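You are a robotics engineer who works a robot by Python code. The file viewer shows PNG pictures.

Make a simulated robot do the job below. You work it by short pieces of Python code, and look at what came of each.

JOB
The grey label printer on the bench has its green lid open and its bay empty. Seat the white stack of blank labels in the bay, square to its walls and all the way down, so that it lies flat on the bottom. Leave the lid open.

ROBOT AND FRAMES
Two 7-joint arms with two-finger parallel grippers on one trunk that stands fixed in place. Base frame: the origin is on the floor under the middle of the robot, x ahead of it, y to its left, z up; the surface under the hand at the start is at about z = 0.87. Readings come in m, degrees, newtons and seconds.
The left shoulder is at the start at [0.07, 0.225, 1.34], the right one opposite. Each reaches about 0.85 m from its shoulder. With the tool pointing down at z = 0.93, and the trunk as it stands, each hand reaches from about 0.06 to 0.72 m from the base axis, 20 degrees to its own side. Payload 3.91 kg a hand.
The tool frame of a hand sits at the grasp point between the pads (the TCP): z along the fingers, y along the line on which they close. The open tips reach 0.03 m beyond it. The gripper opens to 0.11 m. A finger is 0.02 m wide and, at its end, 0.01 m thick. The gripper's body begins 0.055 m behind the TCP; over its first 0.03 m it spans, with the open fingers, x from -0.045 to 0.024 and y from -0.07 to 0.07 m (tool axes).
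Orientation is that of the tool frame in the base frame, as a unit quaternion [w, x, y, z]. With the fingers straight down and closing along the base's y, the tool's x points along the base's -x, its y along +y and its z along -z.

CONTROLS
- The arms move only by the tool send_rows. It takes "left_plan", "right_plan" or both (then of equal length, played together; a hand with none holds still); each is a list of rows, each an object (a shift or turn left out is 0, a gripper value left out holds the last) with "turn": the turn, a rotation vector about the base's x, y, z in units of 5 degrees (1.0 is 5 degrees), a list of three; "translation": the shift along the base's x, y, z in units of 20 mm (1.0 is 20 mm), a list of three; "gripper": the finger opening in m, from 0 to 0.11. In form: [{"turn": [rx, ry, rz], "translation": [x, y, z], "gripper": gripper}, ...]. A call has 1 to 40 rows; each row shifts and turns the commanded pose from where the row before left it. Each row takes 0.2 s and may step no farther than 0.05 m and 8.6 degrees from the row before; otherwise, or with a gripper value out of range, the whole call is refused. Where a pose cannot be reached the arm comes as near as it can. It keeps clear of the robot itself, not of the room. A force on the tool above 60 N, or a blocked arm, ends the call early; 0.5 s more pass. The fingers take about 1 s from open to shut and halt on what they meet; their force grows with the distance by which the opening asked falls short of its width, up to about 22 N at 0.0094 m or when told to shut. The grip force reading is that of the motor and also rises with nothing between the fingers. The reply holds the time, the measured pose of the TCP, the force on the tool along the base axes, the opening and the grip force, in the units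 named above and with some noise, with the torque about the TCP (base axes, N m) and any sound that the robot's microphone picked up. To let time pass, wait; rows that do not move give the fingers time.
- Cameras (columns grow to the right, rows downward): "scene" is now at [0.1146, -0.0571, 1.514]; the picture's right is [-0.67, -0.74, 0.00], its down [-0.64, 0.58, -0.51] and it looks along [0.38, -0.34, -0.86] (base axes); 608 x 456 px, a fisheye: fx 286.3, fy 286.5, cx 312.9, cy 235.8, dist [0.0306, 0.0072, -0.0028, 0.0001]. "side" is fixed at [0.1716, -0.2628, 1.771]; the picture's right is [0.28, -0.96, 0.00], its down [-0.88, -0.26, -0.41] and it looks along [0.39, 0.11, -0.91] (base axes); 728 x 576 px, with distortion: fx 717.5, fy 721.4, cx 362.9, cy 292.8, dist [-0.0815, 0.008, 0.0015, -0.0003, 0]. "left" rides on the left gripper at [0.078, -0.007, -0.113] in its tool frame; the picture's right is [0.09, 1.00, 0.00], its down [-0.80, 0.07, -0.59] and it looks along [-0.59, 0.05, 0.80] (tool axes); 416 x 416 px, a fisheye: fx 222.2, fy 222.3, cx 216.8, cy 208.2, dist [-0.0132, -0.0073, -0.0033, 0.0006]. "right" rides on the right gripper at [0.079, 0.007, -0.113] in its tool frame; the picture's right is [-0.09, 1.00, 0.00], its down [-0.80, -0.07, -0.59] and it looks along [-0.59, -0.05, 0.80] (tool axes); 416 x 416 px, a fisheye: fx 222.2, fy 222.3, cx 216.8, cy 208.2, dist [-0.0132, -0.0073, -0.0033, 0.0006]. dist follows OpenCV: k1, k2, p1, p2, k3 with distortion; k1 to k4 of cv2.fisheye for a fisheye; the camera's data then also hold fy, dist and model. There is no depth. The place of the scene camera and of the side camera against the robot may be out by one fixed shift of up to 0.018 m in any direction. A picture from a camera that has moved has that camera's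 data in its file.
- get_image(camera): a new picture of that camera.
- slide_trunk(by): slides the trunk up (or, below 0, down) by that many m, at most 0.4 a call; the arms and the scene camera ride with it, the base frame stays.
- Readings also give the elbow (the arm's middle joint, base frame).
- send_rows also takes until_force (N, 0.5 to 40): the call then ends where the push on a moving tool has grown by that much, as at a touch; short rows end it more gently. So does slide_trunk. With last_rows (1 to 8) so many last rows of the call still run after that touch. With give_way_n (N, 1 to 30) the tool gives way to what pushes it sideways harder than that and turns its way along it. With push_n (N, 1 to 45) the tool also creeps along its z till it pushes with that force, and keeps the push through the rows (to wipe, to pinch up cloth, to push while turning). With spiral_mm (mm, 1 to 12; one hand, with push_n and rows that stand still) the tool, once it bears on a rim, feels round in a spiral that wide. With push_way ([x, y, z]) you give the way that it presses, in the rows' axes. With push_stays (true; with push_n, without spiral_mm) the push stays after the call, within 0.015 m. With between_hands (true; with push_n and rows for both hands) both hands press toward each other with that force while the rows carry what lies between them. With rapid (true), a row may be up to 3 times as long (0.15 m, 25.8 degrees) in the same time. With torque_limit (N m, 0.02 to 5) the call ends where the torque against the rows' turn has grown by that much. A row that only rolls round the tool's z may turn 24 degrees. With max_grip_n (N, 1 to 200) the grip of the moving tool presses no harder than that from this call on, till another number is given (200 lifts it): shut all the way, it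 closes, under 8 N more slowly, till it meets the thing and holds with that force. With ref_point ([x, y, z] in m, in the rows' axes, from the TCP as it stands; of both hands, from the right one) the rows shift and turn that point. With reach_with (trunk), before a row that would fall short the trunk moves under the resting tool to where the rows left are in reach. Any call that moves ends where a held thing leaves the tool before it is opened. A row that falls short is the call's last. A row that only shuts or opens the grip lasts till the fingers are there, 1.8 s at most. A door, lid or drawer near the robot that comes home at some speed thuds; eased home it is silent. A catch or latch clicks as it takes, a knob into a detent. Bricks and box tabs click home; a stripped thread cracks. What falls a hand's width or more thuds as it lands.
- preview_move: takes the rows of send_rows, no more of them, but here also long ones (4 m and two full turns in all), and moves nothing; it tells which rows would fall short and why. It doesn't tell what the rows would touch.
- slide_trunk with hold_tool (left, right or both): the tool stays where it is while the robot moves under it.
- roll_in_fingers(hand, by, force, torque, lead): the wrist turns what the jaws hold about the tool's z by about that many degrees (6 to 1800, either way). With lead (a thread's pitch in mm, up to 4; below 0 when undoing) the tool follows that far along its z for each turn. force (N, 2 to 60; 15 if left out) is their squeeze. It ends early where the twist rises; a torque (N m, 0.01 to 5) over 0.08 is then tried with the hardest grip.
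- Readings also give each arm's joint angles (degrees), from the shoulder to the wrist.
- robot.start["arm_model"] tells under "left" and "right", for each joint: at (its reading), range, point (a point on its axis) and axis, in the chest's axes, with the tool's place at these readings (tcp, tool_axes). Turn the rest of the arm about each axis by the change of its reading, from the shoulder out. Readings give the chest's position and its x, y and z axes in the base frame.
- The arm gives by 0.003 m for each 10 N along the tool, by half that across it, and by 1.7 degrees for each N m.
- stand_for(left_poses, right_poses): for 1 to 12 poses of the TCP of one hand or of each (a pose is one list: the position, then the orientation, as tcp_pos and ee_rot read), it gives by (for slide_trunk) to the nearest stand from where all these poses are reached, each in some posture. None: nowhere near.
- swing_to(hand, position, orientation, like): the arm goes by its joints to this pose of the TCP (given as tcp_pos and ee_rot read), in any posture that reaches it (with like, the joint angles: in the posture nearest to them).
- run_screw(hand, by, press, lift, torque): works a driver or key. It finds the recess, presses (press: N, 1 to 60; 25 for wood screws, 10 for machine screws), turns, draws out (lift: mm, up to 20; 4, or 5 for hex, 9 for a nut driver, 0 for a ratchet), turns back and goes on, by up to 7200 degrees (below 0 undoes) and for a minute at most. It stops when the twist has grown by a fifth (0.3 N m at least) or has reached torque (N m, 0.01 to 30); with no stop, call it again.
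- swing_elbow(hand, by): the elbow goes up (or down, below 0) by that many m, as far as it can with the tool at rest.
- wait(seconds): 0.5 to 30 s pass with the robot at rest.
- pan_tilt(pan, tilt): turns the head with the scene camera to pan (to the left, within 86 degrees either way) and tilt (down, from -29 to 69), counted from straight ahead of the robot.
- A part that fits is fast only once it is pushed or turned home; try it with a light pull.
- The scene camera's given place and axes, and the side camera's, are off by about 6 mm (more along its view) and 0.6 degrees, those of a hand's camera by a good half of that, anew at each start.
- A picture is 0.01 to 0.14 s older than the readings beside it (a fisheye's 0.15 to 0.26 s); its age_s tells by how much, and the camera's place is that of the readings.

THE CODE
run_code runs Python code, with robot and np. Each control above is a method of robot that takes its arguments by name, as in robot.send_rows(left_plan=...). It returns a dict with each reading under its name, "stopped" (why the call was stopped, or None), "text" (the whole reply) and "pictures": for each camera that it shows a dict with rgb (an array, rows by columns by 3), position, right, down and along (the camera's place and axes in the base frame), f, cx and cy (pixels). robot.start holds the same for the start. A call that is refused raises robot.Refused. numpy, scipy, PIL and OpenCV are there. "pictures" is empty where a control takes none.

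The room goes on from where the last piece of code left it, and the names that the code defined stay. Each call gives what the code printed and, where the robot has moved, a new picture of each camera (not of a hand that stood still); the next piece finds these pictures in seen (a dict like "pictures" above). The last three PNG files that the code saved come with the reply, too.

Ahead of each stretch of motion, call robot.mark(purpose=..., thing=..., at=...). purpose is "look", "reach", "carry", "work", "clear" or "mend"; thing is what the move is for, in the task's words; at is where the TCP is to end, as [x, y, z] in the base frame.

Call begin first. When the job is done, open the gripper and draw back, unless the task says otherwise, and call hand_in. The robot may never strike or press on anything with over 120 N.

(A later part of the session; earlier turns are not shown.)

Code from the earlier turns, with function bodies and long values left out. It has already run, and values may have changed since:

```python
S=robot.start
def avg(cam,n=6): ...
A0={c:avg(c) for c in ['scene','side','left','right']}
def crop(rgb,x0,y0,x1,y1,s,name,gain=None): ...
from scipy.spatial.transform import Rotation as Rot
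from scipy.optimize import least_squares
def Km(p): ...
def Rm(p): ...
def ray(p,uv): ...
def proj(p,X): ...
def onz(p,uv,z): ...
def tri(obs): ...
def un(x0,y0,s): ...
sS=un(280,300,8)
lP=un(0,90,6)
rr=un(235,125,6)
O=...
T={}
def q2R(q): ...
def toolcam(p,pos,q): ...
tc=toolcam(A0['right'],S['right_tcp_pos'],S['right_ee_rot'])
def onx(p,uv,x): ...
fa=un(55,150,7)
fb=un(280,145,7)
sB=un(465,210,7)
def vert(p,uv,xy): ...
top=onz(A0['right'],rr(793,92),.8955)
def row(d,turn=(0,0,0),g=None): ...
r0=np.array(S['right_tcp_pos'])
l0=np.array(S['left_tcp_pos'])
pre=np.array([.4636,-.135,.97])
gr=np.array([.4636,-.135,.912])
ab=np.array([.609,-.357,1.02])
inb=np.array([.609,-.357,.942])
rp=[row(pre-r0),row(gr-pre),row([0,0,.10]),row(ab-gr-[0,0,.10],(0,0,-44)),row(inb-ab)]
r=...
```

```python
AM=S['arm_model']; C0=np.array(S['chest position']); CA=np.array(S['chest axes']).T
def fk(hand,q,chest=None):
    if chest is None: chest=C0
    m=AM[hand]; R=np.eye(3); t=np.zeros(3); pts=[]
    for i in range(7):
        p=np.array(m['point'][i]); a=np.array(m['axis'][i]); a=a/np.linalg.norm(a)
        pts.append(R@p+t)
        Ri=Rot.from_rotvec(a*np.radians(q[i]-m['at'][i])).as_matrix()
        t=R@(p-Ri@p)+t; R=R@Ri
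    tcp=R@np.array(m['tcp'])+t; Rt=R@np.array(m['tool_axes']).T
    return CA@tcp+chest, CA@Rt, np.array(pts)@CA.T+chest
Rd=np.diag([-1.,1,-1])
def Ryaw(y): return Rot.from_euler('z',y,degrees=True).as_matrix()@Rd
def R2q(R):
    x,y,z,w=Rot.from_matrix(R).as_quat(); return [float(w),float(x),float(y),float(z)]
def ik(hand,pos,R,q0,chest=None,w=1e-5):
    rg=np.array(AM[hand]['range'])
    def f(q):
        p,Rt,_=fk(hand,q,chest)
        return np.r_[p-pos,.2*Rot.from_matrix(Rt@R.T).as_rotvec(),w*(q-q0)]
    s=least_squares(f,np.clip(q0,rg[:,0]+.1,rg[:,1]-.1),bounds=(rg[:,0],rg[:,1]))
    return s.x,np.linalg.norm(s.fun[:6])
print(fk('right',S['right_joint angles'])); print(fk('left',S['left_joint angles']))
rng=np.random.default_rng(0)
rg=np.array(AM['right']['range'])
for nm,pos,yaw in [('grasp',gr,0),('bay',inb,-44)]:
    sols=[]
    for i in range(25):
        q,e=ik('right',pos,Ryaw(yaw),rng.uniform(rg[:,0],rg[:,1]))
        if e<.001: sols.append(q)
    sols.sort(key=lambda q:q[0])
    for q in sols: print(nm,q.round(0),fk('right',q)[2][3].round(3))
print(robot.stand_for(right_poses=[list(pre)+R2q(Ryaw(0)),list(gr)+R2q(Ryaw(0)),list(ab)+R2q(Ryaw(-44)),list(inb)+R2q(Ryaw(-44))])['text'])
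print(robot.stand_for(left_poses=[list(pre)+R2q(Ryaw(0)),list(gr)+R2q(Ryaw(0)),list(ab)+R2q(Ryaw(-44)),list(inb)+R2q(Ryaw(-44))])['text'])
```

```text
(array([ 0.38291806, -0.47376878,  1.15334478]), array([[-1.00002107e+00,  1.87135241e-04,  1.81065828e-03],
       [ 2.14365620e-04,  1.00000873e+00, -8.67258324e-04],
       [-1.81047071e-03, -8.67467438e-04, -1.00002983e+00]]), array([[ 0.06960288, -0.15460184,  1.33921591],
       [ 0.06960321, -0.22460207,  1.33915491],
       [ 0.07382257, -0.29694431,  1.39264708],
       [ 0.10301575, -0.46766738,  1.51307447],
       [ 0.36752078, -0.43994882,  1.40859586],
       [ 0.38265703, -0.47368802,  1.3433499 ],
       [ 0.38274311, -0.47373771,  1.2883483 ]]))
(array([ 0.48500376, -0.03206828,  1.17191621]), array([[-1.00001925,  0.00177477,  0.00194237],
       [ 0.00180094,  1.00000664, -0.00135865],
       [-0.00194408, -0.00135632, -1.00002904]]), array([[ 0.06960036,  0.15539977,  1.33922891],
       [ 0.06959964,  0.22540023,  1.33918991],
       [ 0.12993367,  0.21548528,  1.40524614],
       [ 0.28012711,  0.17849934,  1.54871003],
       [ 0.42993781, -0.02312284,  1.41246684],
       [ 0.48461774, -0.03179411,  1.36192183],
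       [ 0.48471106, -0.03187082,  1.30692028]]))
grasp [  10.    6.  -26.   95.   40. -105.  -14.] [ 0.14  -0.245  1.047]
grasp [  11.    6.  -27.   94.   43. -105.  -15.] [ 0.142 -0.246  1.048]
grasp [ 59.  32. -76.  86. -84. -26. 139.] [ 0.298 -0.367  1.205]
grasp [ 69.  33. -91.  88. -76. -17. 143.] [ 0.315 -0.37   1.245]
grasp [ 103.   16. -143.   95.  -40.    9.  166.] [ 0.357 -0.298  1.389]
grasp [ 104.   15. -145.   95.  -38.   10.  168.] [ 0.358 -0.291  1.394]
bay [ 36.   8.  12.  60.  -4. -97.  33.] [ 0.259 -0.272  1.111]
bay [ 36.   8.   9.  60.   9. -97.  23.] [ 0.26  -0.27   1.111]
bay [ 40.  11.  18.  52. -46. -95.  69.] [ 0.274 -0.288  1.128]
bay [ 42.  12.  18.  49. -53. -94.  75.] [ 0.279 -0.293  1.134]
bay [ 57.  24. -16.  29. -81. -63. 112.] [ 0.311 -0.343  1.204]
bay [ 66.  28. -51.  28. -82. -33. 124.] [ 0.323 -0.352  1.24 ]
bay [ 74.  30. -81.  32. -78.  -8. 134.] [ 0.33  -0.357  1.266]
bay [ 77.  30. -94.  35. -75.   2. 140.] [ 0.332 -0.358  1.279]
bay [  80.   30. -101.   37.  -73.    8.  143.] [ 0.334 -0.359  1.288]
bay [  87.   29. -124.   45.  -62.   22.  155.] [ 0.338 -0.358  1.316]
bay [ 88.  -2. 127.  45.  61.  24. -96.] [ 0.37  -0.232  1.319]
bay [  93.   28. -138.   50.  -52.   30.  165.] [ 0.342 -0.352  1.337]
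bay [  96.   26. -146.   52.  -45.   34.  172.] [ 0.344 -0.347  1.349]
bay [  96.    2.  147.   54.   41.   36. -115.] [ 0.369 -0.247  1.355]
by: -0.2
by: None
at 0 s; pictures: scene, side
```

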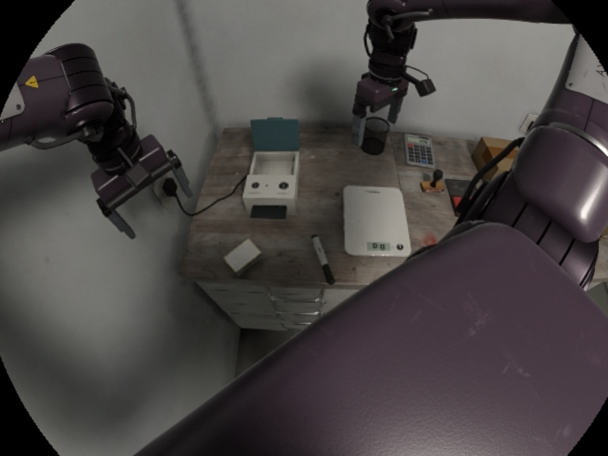

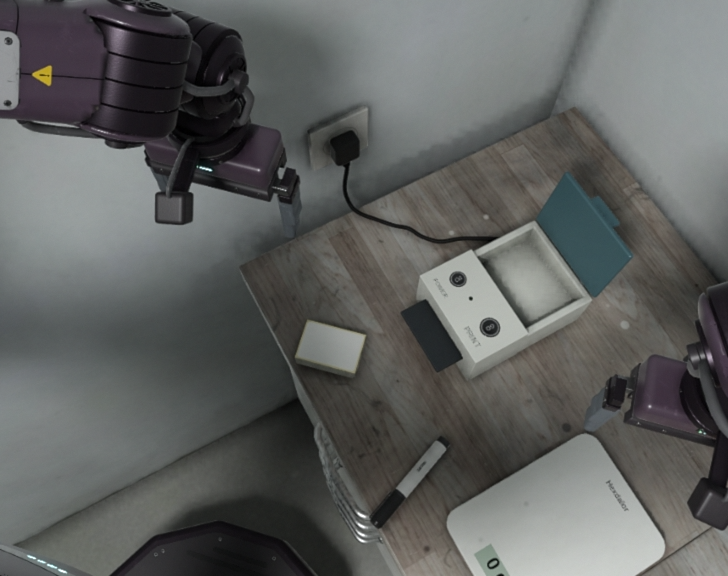

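```python
from scipy.optimize import minimize
def ikm(hand,pos,R,q0,chest=None):
    rg=np.array(AM[hand]['range']); mid=rg.mean(1); hw=(rg[:,1]-rg[:,0])/2
    def f(q):
        p,Rt,_=fk(hand,q,chest)
        m=hw-np.abs(q-mid)
        return np.r_[p-pos,.2*Rot.from_matrix(Rt@R.T).as_rotvec(),.003*np.exp(-m/15)]
    s=least_squares(f,np.clip(q0,rg[:,0]+.1,rg[:,1]-.1),bounds=(rg[:,0],rg[:,1]),max_nfev=80)
    return s.x,np.linalg.norm(s.fun[:6]),(hw-np.abs(s.x-mid)).min()
for dz in [0,-.05,-.1,-.15,-.2,-.25]:
    for lab,q0 in [('cur',S['right_joint angles']),('alt',[85,28,-115,90,-60,-5,150])]:
        q=np.array(q0,float)
        for nm,pos,yaw in [('pre',pre+[0,0,.04],0),('gr',gr,0),('ab',ab,-44),('in',inb,-44)]:
            q,e,m=ikm('right',pos,Ryaw(yaw),q,C0+[0,0,dz])
            print(dz,lab,nm,q.round(0),round(e,4),round(m),fk('right',q,C0+[0,0,dz])[2][3].round(2))
```

```text
0 cur pre [-66. 147.  47. 109. -52.   9. 162.] 0.0252 0 [ 0.31 -0.38  1.43]
0 cur gr [-66. 147.  31. 111. -30.   3. 160.] 0.0737 0 [ 0.31 -0.38  1.43]
0 cur ab [-66. 147.  29.  71. -46.  32. 172.] 0.0248 0 [ 0.31 -0.38  1.43]
0 cur in [-66. 144.  22.  79. -33.  24. 172.] 0.0702 0 [ 0.3  -0.39  1.42]
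0 alt pre [ 102.   31. -118.  101.  -67.    6.  159.] 0.0 13 [ 0.33 -0.36  1.38]
0 alt gr [  85.   29. -115.   91.  -63.   -5.  151.] 0.0 21 [ 0.34 -0.36  1.31]
0 alt ab [  97.   33. -123.   52.  -70.   22.  155.] 0.0 14 [ 0.33 -0.38  1.36]
0 alt in [  85.   30. -116.   42.  -66.   18.  151.] 0.0 18 [ 0.34 -0.36  1.31]
-0.05 cur pre [-66. 147.  57. 107. -63.  13. 162.] 0.0098 0 [ 0.31 -0.37  1.39]
-0.05 cur gr [-66. 147.  39. 110. -40.   6. 161.] 0.0458 0 [ 0.31 -0.38  1.38]
-0.05 cur ab [-66. 147.  36.  66. -58.  33. 168.] 0.0091 0 [ 0.31 -0.38  1.38]
-0.05 cur in [-66. 147.  26.  73. -41.  30. 172.] 0.0404 0 [ 0.31 -0.38  1.38]
-0.05 alt pre [ 110.   31. -119.  104.  -68.   12.  161.] 0.0001 11 [ 0.32 -0.37  1.37]
-0.05 alt gr [  93.   31. -116.   97.  -65.    0.  155.] 0.0 17 [ 0.34 -0.36  1.3 ]
-0.05 alt ab [ 105.   33. -128.   56.  -72.   27.  156.] 0.0 12 [ 0.32 -0.38  1.35]
-0.05 alt in [  93.   33. -120.   49.  -69.   20.  154.] 0.0 15 [ 0.33 -0.37  1.29]
-0.1 cur pre [-65. 147.  65. 105. -74.  17. 160.] 0.0007 0 [ 0.31 -0.37  1.34]
-0.1 cur gr [-66. 147.  48. 109. -52.   9. 162.] 0.0244 0 [ 0.31 -0.38  1.33]
-0.1 cur ab [-66. 147.  46.  60. -72.  32. 158.] 0.0038 0 [ 0.31 -0.38  1.33]
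-0.1 cur in [-66. 147.  32.  69. -50.  33. 172.] 0.0151 0 [ 0.31 -0.38  1.33]
-0.1 alt pre [ 119.   31. -121.  106.  -69.   20.  162.] 0.0001 10 [ 0.31 -0.36  1.36]
-0.1 alt gr [ 102.   31. -118.  101.  -67.    6.  159.] 0.0 13 [ 0.33 -0.36  1.29]
-0.1 alt ab [ 112.   32. -133.   57.  -75.   32.  156.] 0.0001 9 [ 0.32 -0.37  1.33]
-0.1 alt in [ 101.   34. -125.   54.  -71.   24.  156.] 0.0 13 [ 0.33 -0.38  1.28]
-0.15 cur pre [-60. 147.  67. 105. -78.  23. 159.] 0.0006 0 [ 0.3  -0.37  1.31]
-0.15 cur gr [-66. 147.  57. 107. -64.  13. 162.] 0.0093 0 [ 0.31 -0.37  1.29]
-0.15 cur ab [-65. 147.  55.  54. -84.  29. 151.] 0.004 0 [ 0.31 -0.37  1.29]
-0.15 cur in [-66. 147.  40.  63. -64.  33. 163.] 0.006 0 [ 0.31 -0.38  1.28]
-0.15 alt pre [ 128.   30. -123.  107.  -69.   28.  162.] 0.0001 10 [ 0.29 -0.36  1.35]
-0.15 alt gr [ 111.   31. -119.  104.  -68.   13.  161.] 0.0001 11 [ 0.32 -0.37  1.27]
-0.15 alt ab [ 118.   29. -137.   55.  -78.   38.  154.] 0.0001 6 [ 0.31 -0.36  1.3 ]
-0.15 alt in [ 108.   33. -130.   56.  -73.   29.  156.] 0.0 11 [ 0.32 -0.37  1.26]
-0.2 cur pre [-56. 147.  71. 103. -84.  28. 157.] 0.0018 0 [ 0.29 -0.37  1.28]
-0.2 cur gr [-65. 147.  65. 105. -74.  17. 160.] 0.0007 0 [ 0.31 -0.37  1.24]
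-0.2 cur ab [-58. 147.  50.  57. -84.  33. 152.] 0.013 0 [ 0.3  -0.38  1.27]
-0.2 cur in [-66. 147.  50.  57. -78.  31. 154.] 0.0031 0 [ 0.31 -0.38  1.23]
-0.2 alt pre [ 136.   28. -125.  105.  -70.   36.  161.] 0.0001 11 [ 0.27 -0.35  1.33]
-0.2 alt gr [ 120.   31. -121.  106.  -69.   20.  162.] 0.0001 10 [ 0.31 -0.36  1.26]
-0.2 alt ab [ 123.   25. -143.   52.  -81.   46.  150.] 0.0003 3 [ 0.31 -0.34  1.28]
-0.2 alt in [ 115.   31. -135.   56.  -76.   35.  155.] 0.0001 8 [ 0.32 -0.37  1.24]
-0.25 cur pre [-47. 147.  69. 102. -84.  35. 155.] 0.0094 0 [ 0.27 -0.37  1.26]
-0.25 cur gr [-60. 147.  67. 105. -78.  23. 159.] 0.0006 0 [ 0.3  -0.37  1.22]
-0.25 cur ab [-51. 147.  46.  60. -84.  37. 152.] 0.0247 0 [ 0.28 -0.38  1.24]
-0.25 cur in [-62. 147.  52.  56. -84.  31. 151.] 0.0076 0 [ 0.3  -0.37  1.2 ]
-0.25 alt pre [ 144.   25. -128.  103.  -70.   44.  159.] 0.0 13 [ 0.24 -0.34  1.31]
-0.25 alt gr [ 128.   30. -123.  106.  -69.   28.  162.] 0.0001 10 [ 0.29 -0.36  1.25]
-0.25 alt ab [ 128.   22. -147.   49.  -84.   51.  147.] 0.0066 0 [ 0.3  -0.33  1.25]
-0.25 alt in [ 121.   27. -140.   54.  -79.   41.  153.] 0.0001 5 [ 0.31 -0.35  1.22]
at 0 s; pictures: none, as the robot has not moved
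```

```python
for nm,pos,yaw in [('pre',pre,0),('gr',gr,0),('ab',ab,-44),('in',inb,-44)]:
    print(nm,robot.stand_for(right_poses=[list(pos)+R2q(Ryaw(yaw))])['text'])
ql=np.array(S['left_joint angles'])
for d,yaw in [((-.12,.06,0),0),((-.12,.07,0),15),((-.10,.07,.03),10),((-.08,.09,0),0)]:
    q=ql.copy()
    for s in np.linspace(0,1,6)[1:]:
        q,e=ik('left',fk('left',ql)[0]+np.array(d)*s,Ryaw(yaw*s),q)
    el=fk('left',q)[2][3]; print(d,yaw,q.round(),e.round(4),el.round(3),el[:2].sum().round(3))
    q,e,m=ikm('left',fk('left',ql)[0]+np.array(d),Ryaw(yaw),q)
    el=fk('left',q)[2][3]; print('   margin',q.round(),e.round(4),el.round(3),el[:2].sum().round(3))
    print('  ',robot.preview_move(left_plan=[row(d,(0,0,yaw))])['text'])
qa=np.array(S['right_joint angles']); qb,e,m=ikm('right',np.array([.4636,-.135,1.0]),Ryaw(0),np.array([85,28,-115,90,-60,-5,150.]))
print(qb)
for s in np.linspace(0,1,11):
    p,R,pts=fk('right',qa+(qb-qa)*s); print(round(s,1),p.round(3),R[:,2].round(2),pts[3].round(3),pts[5].round(3))
crop(A0['side']['rgb'],295,95,385,185,8,'a.png')
crop(A0['scene']['rgb'],140,160,200,220,12,'b.png')
```

```text
pre by: 0.1
gr by: 0.1
ab by: -0.1
in by: -0.2
(-0.12, 0.06, 0) 0 [ 148.   10. -128.  121.  -39.   37. -161.] 0.0 [0.238 0.261 1.586] 0.498
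   margin [ 148.   10. -129.  121.  -39.   37. -161.] 0.0001 [0.237 0.26  1.586] 0.498
   every row is in reach
(-0.12, 0.07, 0) 15 [ 147.   12. -128.  122.  -42.   36. -149.] 0.0 [0.242 0.275 1.581] 0.517
   margin [ 140.   16. -121.  121.  -53.   34. -152.] 0.0 [0.266 0.294 1.556] 0.56
   every row is in reach
(-0.1, 0.07, 0.03) 10 [ 150.   12. -129.  118.  -43.   42. -157.] 0.0 [0.229 0.273 1.59 ] 0.502
   margin [ 147.   14. -126.  117.  -47.   41. -159.] 0.0 [0.239 0.281 1.581] 0.521
   every row is in reach
(-0.08, 0.09, 0) 0 [ 148.   11. -136.  117.  -38.   38. -169.] 0.0 [0.239 0.268 1.584] 0.508
   margin [ 150.    9. -138.  117.  -33.   39. -167.] 0.0001 [0.23  0.257 1.591] 0.488
   every row is in reach
[ 100.02652072   31.10368908 -117.63881474  100.25077806  -66.49354361
    4.57672284  158.0019299 ]
0.0 [ 0.383 -0.474  1.153] [ 0. -0. -1.] [ 0.103 -0.468  1.513] [ 0.383 -0.474  1.343]
0.1 [ 0.367 -0.482  1.119] [ 0.05  0.12 -0.99] [ 0.075 -0.495  1.47 ] [ 0.358 -0.505  1.308]
0.2 [ 0.363 -0.464  1.078] [ 0.08  0.24 -0.97] [ 0.063 -0.514  1.421] [ 0.348 -0.51   1.262]
0.3 [ 0.37  -0.423  1.038] [ 0.08  0.36 -0.93] [ 0.07  -0.524  1.371] [ 0.355 -0.491  1.215]
0.4 [ 0.384 -0.366  1.008] [ 0.06  0.45 -0.89] [ 0.094 -0.524  1.327] [ 0.374 -0.452  1.177]
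0.5 [ 0.401 -0.3    0.99 ] [ 0.01  0.51 -0.86] [ 0.132 -0.516  1.295] [ 0.4   -0.397  1.154]
0.6 [ 0.414 -0.236  0.983] [-0.06  0.52 -0.86] [ 0.178 -0.498  1.278] [ 0.424 -0.334  1.145]
0.7 [ 0.422 -0.182  0.982] [-0.11  0.47 -0.88] [ 0.227 -0.474  1.279] [ 0.443 -0.27   1.149]
0.8 [ 0.429 -0.145  0.984] [-0.13  0.36 -0.92] [ 0.273 -0.442  1.298] [ 0.454 -0.213  1.159]
0.9 [ 0.441 -0.129  0.988] [-0.1   0.2  -0.98] [ 0.31  -0.406  1.332] [ 0.46  -0.166  1.174]
1.0 [ 0.464 -0.135  1.   ] [-0.  0. -1.] [ 0.333 -0.364  1.377] [ 0.464 -0.135  1.19 ]
at 0 s; pictures: scene, side, a.png, b.png
```

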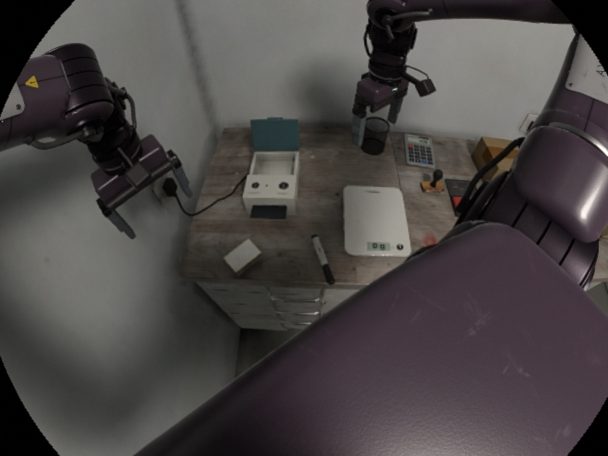

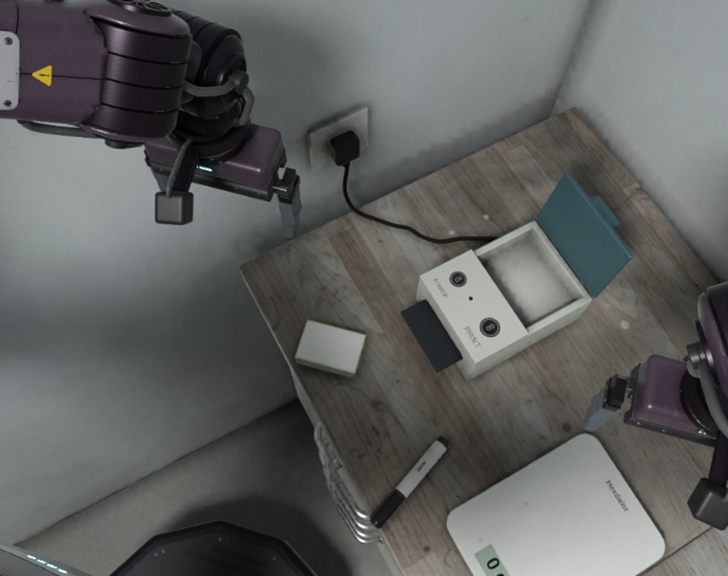

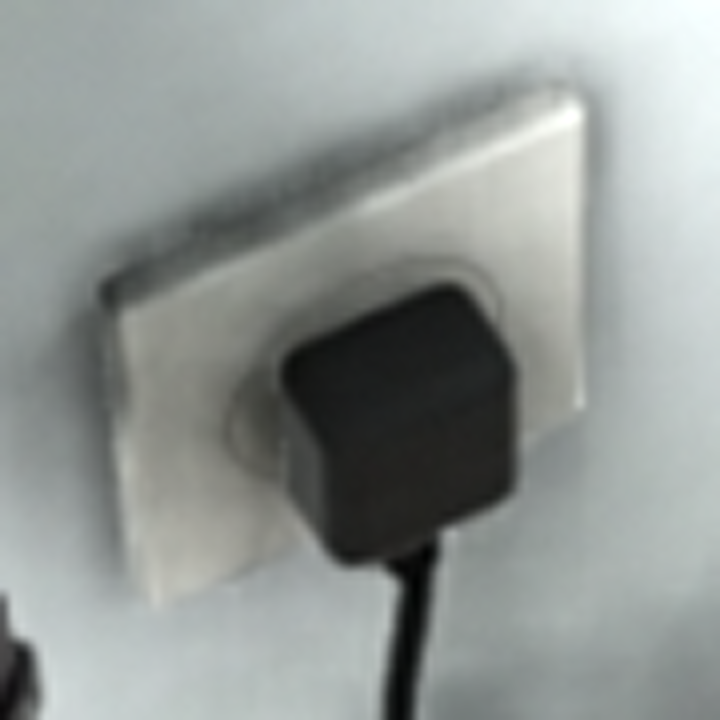

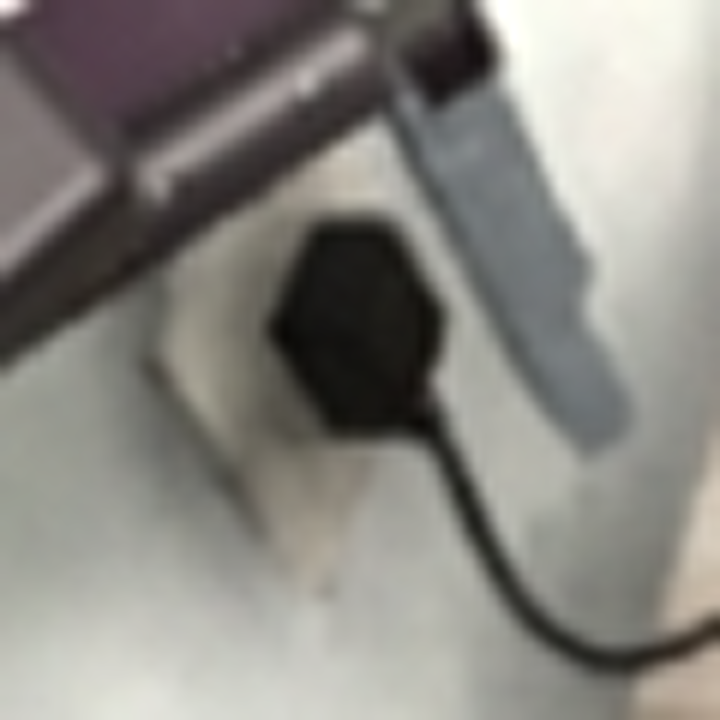

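```python
def ease(n):
    t=np.linspace(0,1,n+1); s=t*t*(3-2*t); return np.diff(s)
def line(d,n,turn=(0,0,0),g=None):
    return [row(np.array(d)*w,np.array(turn)*w,g) for w in ease(n)]
d=np.array([-.10,.05,.07])
q,e,m=ikm('left',fk('left',ql)[0]+d,Ryaw(0),ql); el=fk('left',q)[2][3]; print(q.round(),el,el[:2].sum())
lp=line(d,7); pv=robot.preview_move(left_plan=lp)['text']; print(pv)
if 'every row' in pv and el[:2].sum()<.49:
    robot.mark(purpose='clear',thing='room above the stack of labels',at=[float(x) for x in l0+d])
    r=robot.send_rows(left_plan=lp); print(r['text'])
```

```text
[ 157.    8. -130.  114.  -37.   50. -164.] [0.19899526 0.25303895 1.60922238] 0.4520342012235744
every row is in reach
t: 2.5
left_tcp_pos: [0.3899, 0.0165, 1.2402]
left_ee_rot: [-0.001, -0.001, 1.0, 0.001]
left_contact_force: [-0.1, -0.8, -0.2]
left_wrist_torque: [0.02, 0.0, 0.0]
left_gripper_width: 0.11
left_finger_force: 0.0
left_joint angles: [154.5, 10.1, -127.0, 114.0, -42.3, 49.2, -165.8]
left_elbow: [0.2099, 0.2631, 1.6044]
right_tcp_pos: [0.3869, -0.4775, 1.1521]
right_ee_rot: [-0.001, 0.0, 1.0, 0.001]
right_contact_force: [-0.1, 0.6, 0.2]
right_wrist_torque: [-0.01, -0.03, 0.03]
right_gripper_width: 0.11
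right_finger_force: 0.1
right_joint angles: [-4.8, 126.6, -10.3, 108.4, -62.5, 29.5, 113.9]
right_elbow: [0.1057, -0.4683, 1.5125]
left joints allow a turn about the tool's z of: [20.0, -350.0]
trunk travel left (down, up): [-0.835, 0.105]
chest position: [0.0038, -0.0024, 1.3389]
chest axes: [[1.0, 0.0, -0.003], [0.0, 1.0, 0.0018], [0.003, -0.0018, 1.0]]
head pan, tilt: [-42.1, 59.1]
at 3 s; pictures: scene, left, side
```

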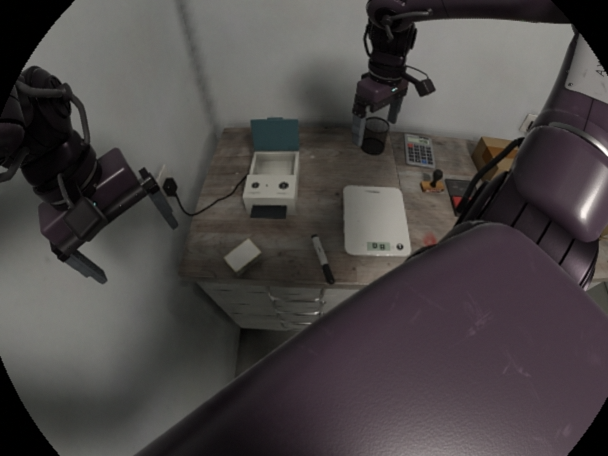

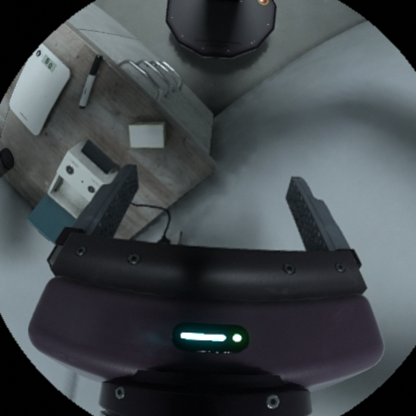

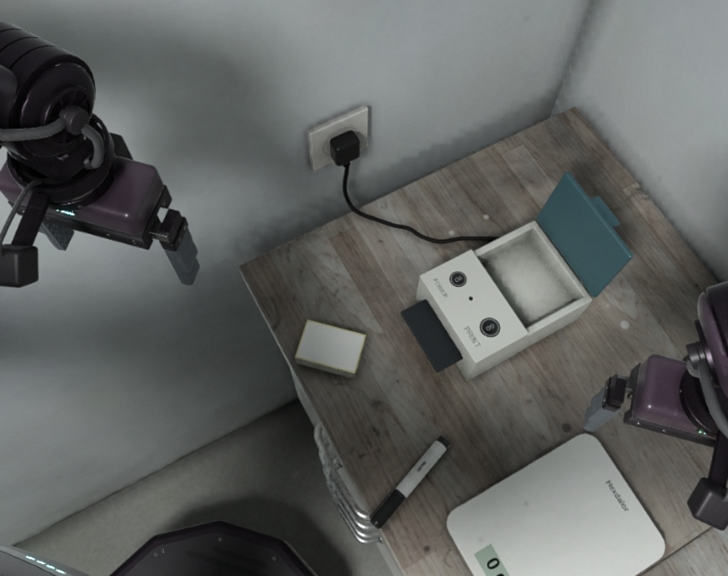

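```python
L1=avg('left')
pre=np.array([.4636,-.135,1.02])
qb,e,m=ikm('right',pre,Ryaw(0),np.array([85,28,-115,90,-60,-5,150.])); print(qb)
robot.mark(purpose='reach',thing='white stack of blank labels',at=[float(x) for x in pre])
r=robot.swing_to(hand='right',position=[float(x) for x in pre],orientation=R2q(Ryaw(1.0)),like=[float(x) for x in qb]); print(r['text'])
r1=r; R1=avg('right')
crop(R1['rgb'],0,0,416,300,3,'a.png')
```

```text
[ 103.49663632   31.26647834 -118.22023108  101.82891111  -67.08488343
    7.07153023  159.12354033]
t: 7.6
left_tcp_pos: [0.3901, 0.0168, 1.2402]
left_ee_rot: [-0.001, -0.001, 1.0, 0.001]
left_contact_force: [0.0, 0.4, -0.8]
left_wrist_torque: [0.0, -0.03, 0.0]
left_gripper_width: 0.11
left_finger_force: 0.0
left_joint angles: [154.5, 10.0, -126.7, 114.1, -42.3, 49.3, -165.5]
left_elbow: [0.2091, 0.2637, 1.6038]
right_tcp_pos: [0.4634, -0.1349, 1.0195]
right_ee_rot: [-0.003, -0.01, 1.0, 0.002]
right_contact_force: [-0.1, -0.3, -0.4]
right_wrist_torque: [-0.04, 0.01, 0.01]
right_gripper_width: 0.11
right_finger_force: 0.0
right_joint angles: [104.3, 31.3, -118.9, 103.1, -66.4, 7.2, 159.0]
right_elbow: [0.3283, -0.3661, 1.3929]
trunk travel left (down, up): [-0.835, 0.105]
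chest position: [0.0056, -0.0, 1.3391]
chest axes: [[1.0, 0.0, -0.0039], [0.0, 1.0, 0.0006], [0.0039, -0.0006, 1.0]]
head pan, tilt: [-42.1, 59.1]
at 8 s; pictures: scene, right, side, a.png
```

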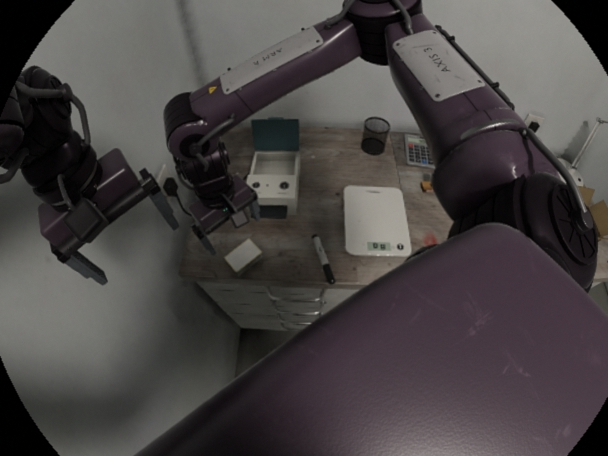

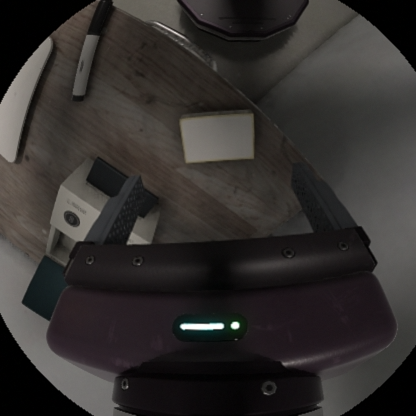

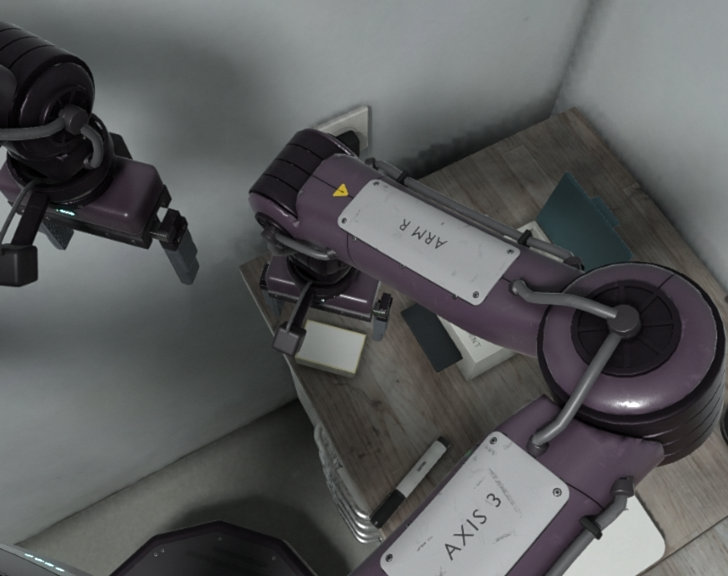

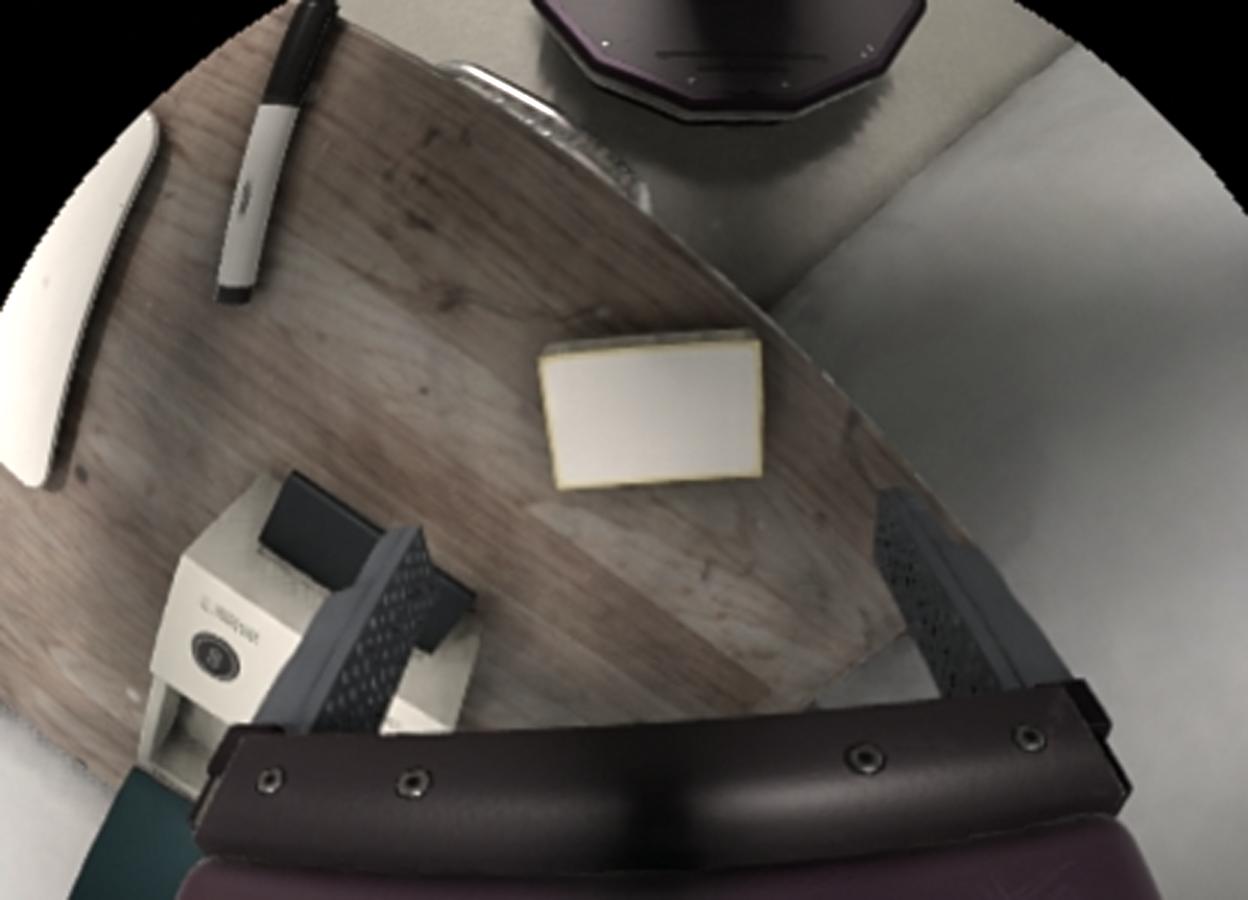

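```python
r3=un(0,0,3)
O['s_fl']['R1']=r3(763,476);O['s_fr']['R1']=r3(557,491);O['s_nr']['R1']=r3(538,357);O['s_nl']['R1']=r3(761,338)
O['print']['R1']=r3(215,657);O['p_frontR']['R1']=r3(183,553);O['trayR']['R1']=r3(294,470);O['p_midR']['R1']=r3(150,669)
CAM=dict(A0);CAM['R1']=R1
for k,o in O.items():
    if 'R1' in o:
        X,e=tri([(CAM[c],uv) for c,uv in o.items()])
        print(k,X.round(4),e[-1],onz(R1,o['R1'],T[k][2]).round(4), tri([(CAM[c],o[c]) for c in ('right','R1')])[0].round(4) if 'right' in o else '')
p=np.array(r1['right_tcp_pos'])
rp=[row(gr-p),row([0,0,.10]),row(ab-gr-[0,0,.10],(0,0,-45)),row(inb-ab),row((0,0,-.01)),row((-.04,.04,.15))]
print(robot.preview_move(right_plan=rp)['text'])
crop(R1['rgb'],165,95,270,180,10,'a.png')
crop(R1['rgb'],15,145,170,320,6,'b.png')
crop(L1['rgb'],20,105,180,250,6,'c.png')
```

```text
s_fl [ 0.4902 -0.0938  0.8959] [-0.6  0.9] [ 0.489  -0.0932  0.8961] [ 0.4912 -0.0932  0.896 ]
s_fr [ 0.4917 -0.1749  0.8956] [-0.8  1.1] [ 0.4901 -0.1737  0.8961] [ 0.4926 -0.1742  0.8945]
s_nr [ 0.4366 -0.1758  0.8947] [-1.5  0.7] [ 0.4358 -0.174   0.8953] [ 0.4374 -0.1746  0.8928]
s_nl [ 0.4352 -0.0947  0.8948] [-1.   0.8] [ 0.4343 -0.0935  0.8948] [ 0.4362 -0.0936  0.8937]
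p_frontR [ 0.4749 -0.3177  0.9474] [0.1 1.3] [ 0.4729 -0.3164  0.948 ] 
p_midR [ 0.5293 -0.3717  0.9475] [0.8 0. ] [ 0.53   -0.3748  0.9465] [ 0.527  -0.3721  0.9476]
print [ 0.5241 -0.3238  0.9494] [0.5 0.9] [ 0.5224 -0.3235  0.9497] 
trayR [ 0.4621 -0.2757  0.9134] [-0.5  1.4] [ 0.4603 -0.2741  0.914 ] [ 0.4619 -0.2749  0.9133]
every row is in reach
at 8 s; pictures: scene, side, a.png, b.png, c.png
```

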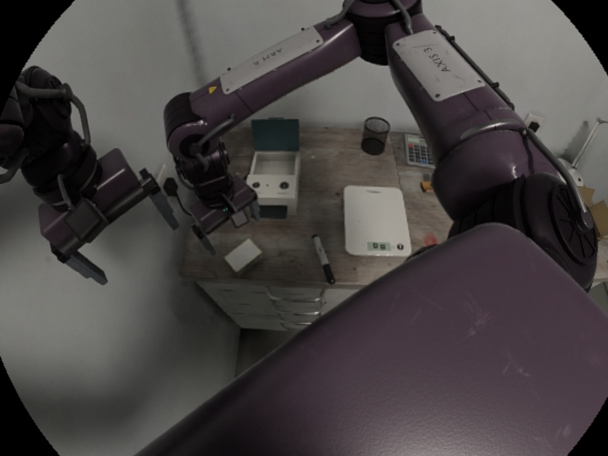

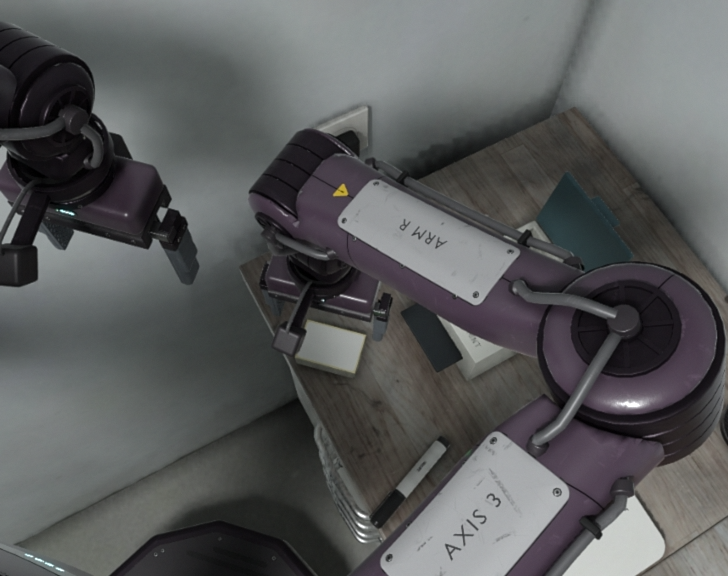

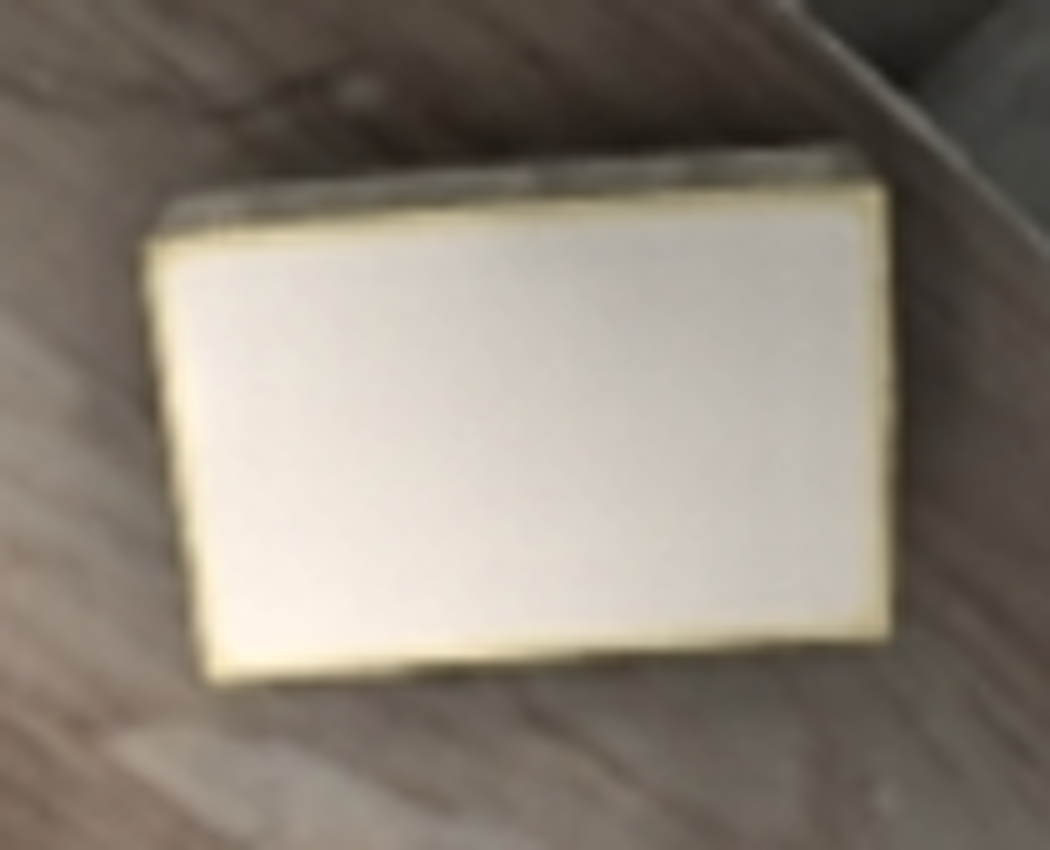

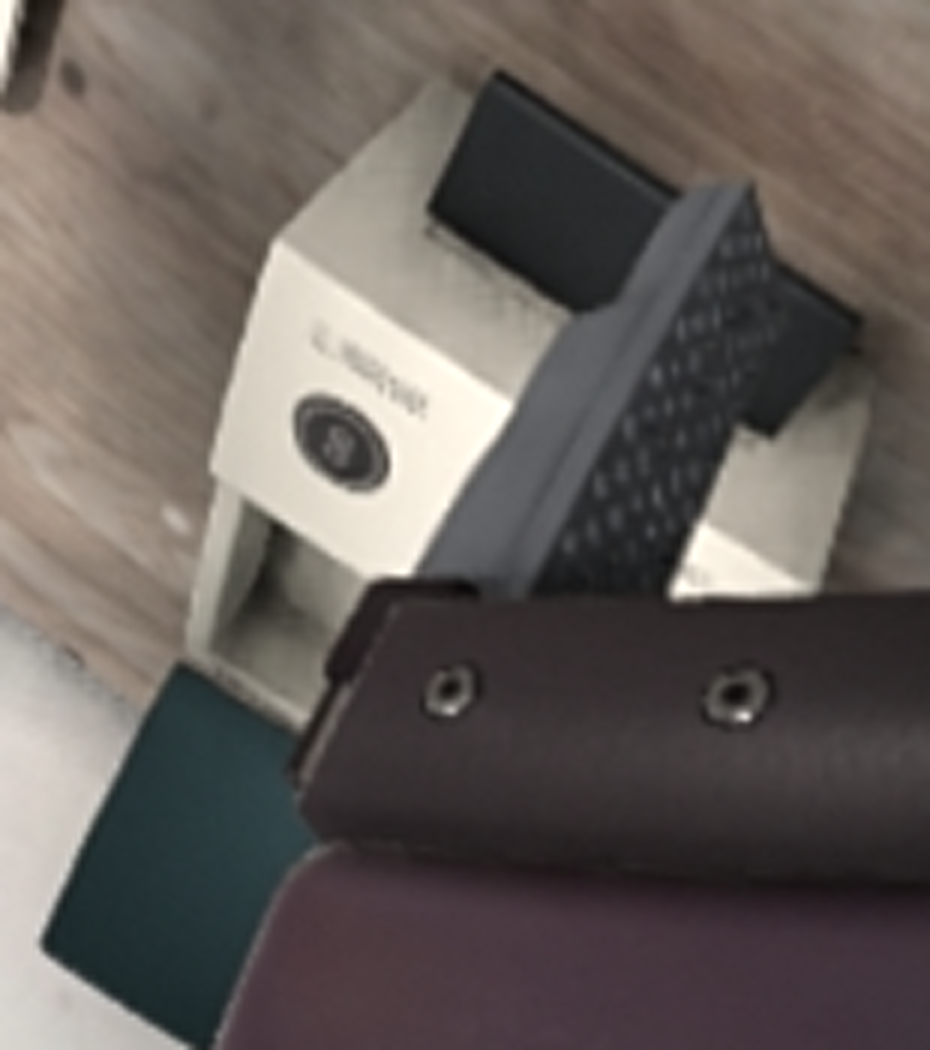

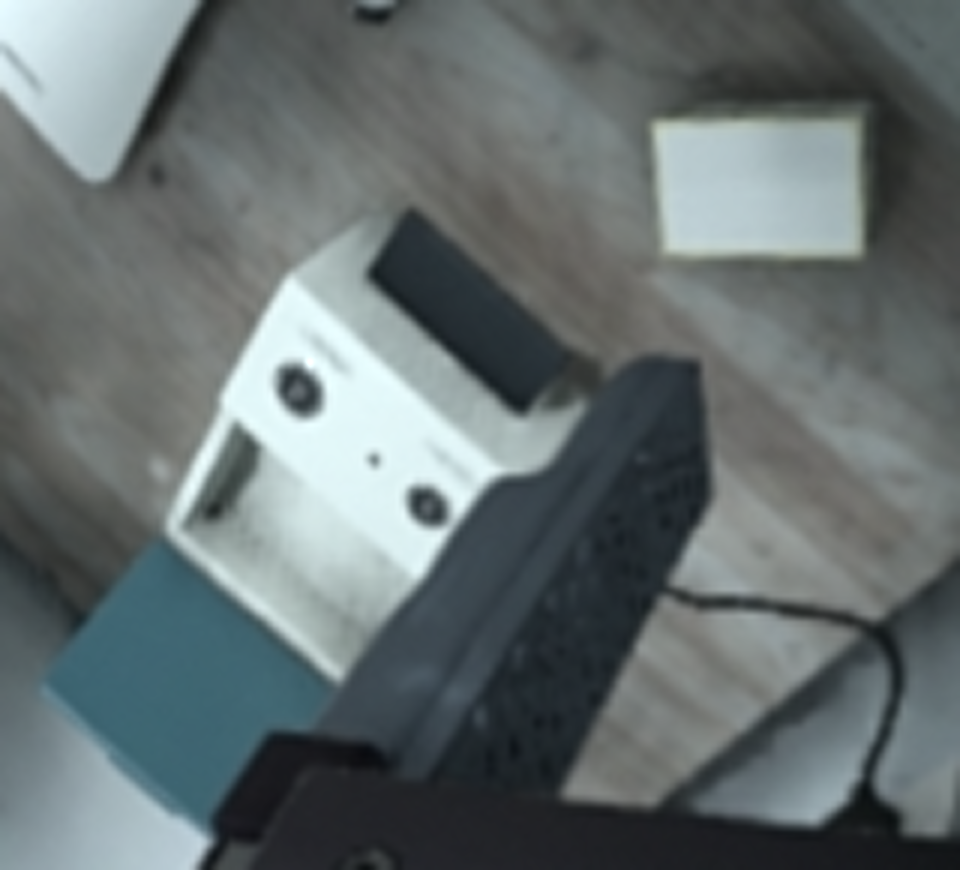

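```python
gr=np.array([.463,-.1345,.911])
robot.mark(purpose='reach',thing='white stack of blank labels',at=[float(x) for x in gr])
r=robot.send_rows(right_plan=line(gr-pre,8,g=.10)); print(r['text'])
r2=r; R2=avg('right'); L2=avg('left',3)
crop(R2['rgb'],60,70,380,300,3,'a.png')
crop(L2['rgb'],90,80,210,190,8,'b.png')
```

```text
t: 9.7
left_tcp_pos: [0.3882, 0.0193, 1.2411]
left_ee_rot: [-0.001, -0.001, 1.0, 0.0]
left_contact_force: [0.0, 1.2, 0.0]
left_wrist_torque: [-0.02, 0.02, -0.02]
left_gripper_width: 0.11
left_finger_force: 0.2
left_joint angles: [154.3, 9.8, -127.0, 113.7, -42.3, 49.2, -165.8]
left_elbow: [0.2099, 0.2598, 1.6035]
right_tcp_pos: [0.463, -0.1334, 0.9212]
right_ee_rot: [0.001, -0.008, 1.0, -0.019]
right_contact_force: [-4.1, 1.0, 26.1]
right_wrist_torque: [-1.4, 0.1, -0.05]
right_gripper_width: 0.1
right_finger_force: 0.0
right_joint angles: [88.9, 27.0, -118.4, 92.1, -63.0, -3.1, 153.9]
right_elbow: [0.3423, -0.3453, 1.3256]
right joints allow a turn about the tool's z of: [20.0, -340.0]
trunk travel left (down, up): [-0.835, 0.105]
chest position: [-0.0, -0.0004, 1.3403]
chest axes: [[1.0, 0.0, -0.0009], [0.0, 1.0, -0.0007], [0.0009, 0.0007, 1.0]]
head pan, tilt: [-42.1, 59.1]
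at 10 s; pictures: scene, right, side, a.png, b.png
```

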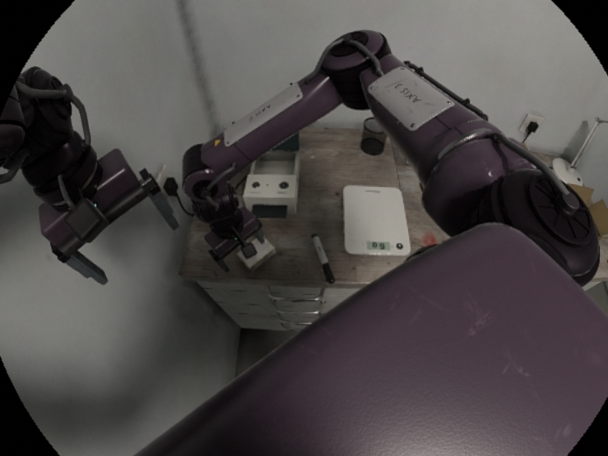

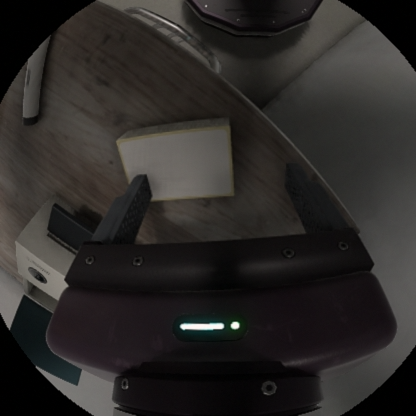

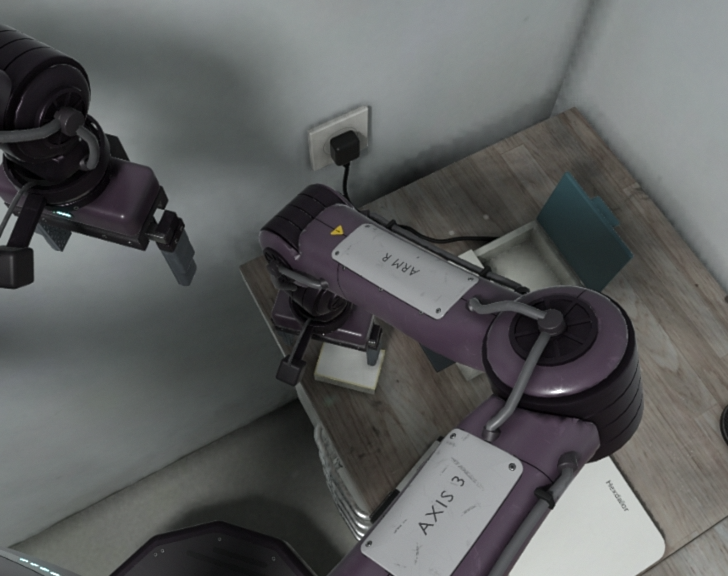

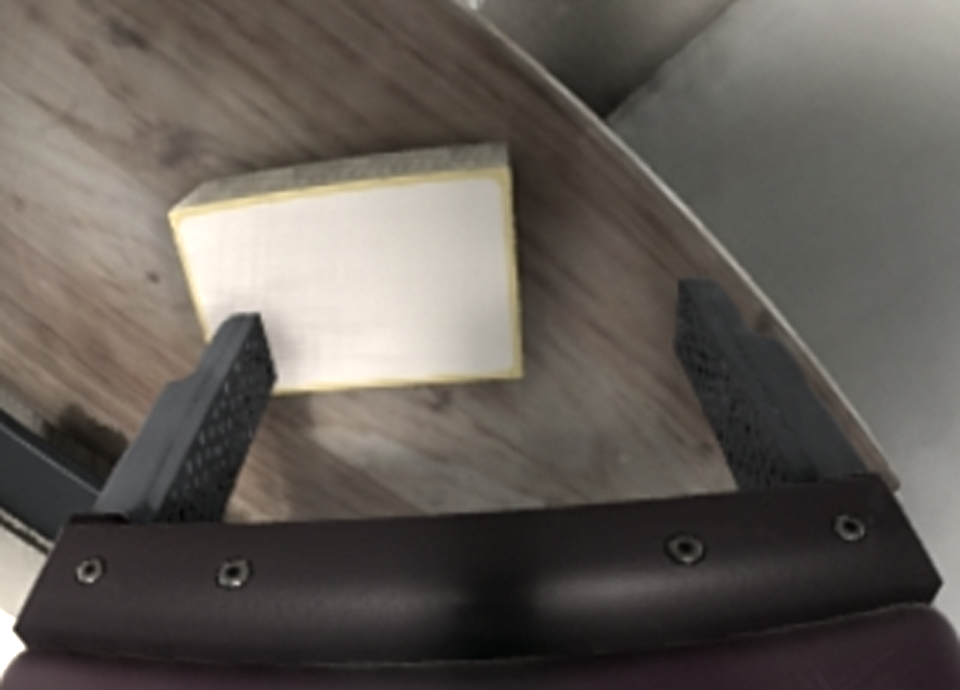

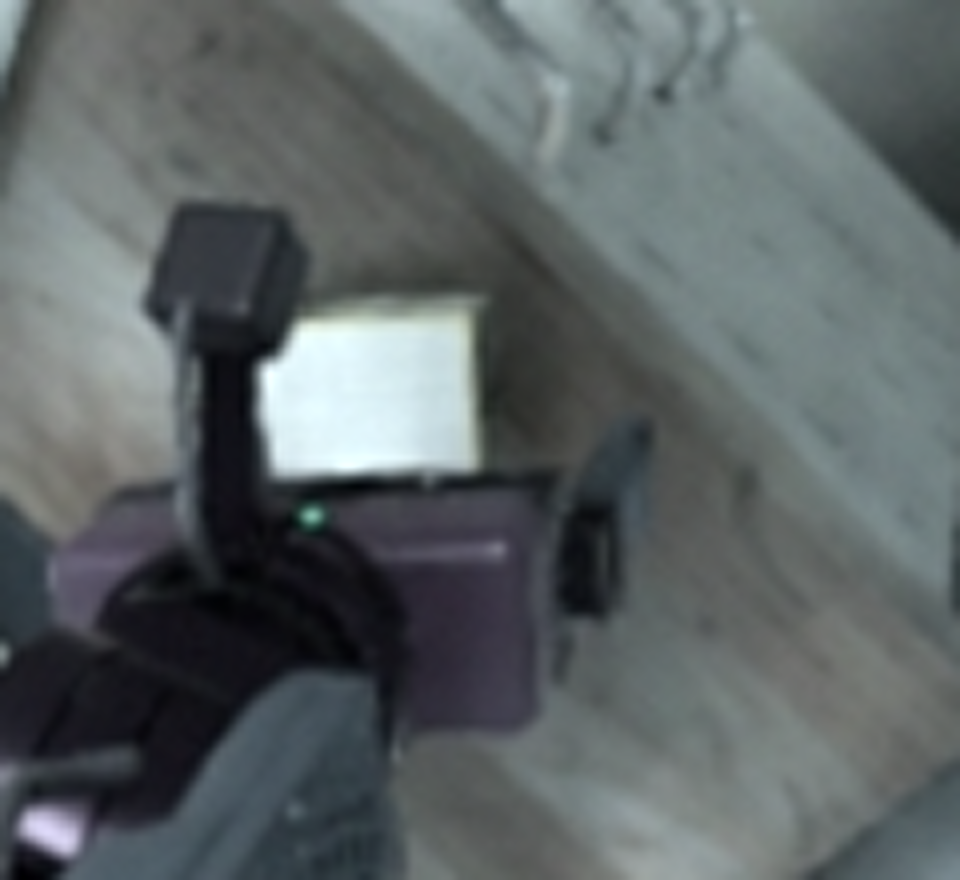

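```python
u=un(60,70,3)
for z in (.893,.895):
    c=np.array([onz(R2,u(*q),z) for q in [(168,213),(511,167),(523,378)]]); print(c.round(4),(c[0]+c[2])/2,np.linalg.norm(c[1]-c[0]),np.linalg.norm(c[2]-c[1]))
    print(np.degrees(np.arctan2(-(c[1]-c[0])[0],(c[1]-c[0])[1])),np.degrees(np.arctan2((c[2]-c[1])[1],(c[2]-c[1])[0])))
    print(vert(R2,u(505,143),c[1][:2]),vert(R2,u(204,182),c[0][:2]))
Rt=q2R(r2['right_ee_rot']).as_matrix(); print('tip',np.array(r2['right_tcp_pos'])+Rt@[0,-.055,.03])
print(onz(seen['side'],(314.5,374),.895),onz(seen['side'],(375,389),.895))
```

```text
[[ 0.424  -0.2043  0.893 ]
 [ 0.4215 -0.1221  0.893 ]
 [ 0.4765 -0.1213  0.893 ]] [ 0.45023676 -0.16280319  0.893     ] 0.08219312506757598 0.05496098892792288
1.6863263744207948 0.8564429229500441
[ 0.42153878 -0.12320641  0.86972416] [ 0.4236643  -0.20444582  0.86924726]
[[ 0.4234 -0.2031  0.895 ]
 [ 0.421  -0.1221  0.895 ]
 [ 0.4752 -0.1213  0.895 ]] [ 0.44928076 -0.16223778  0.895     ] 0.0810313847839353 0.054184155162157174
1.686326374420802 0.856442922950047
[ 0.4209884  -0.12320066  0.87205315] [ 0.42308388 -0.20329181  0.87158299]
tip [ 0.46394663 -0.1894923   0.8933117 ]
[ 0.42100789 -0.1258052   0.895     ] [ 0.42369046 -0.20517489  0.895     ]
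at 10 s; pictures: none, as the robot has not moved
```

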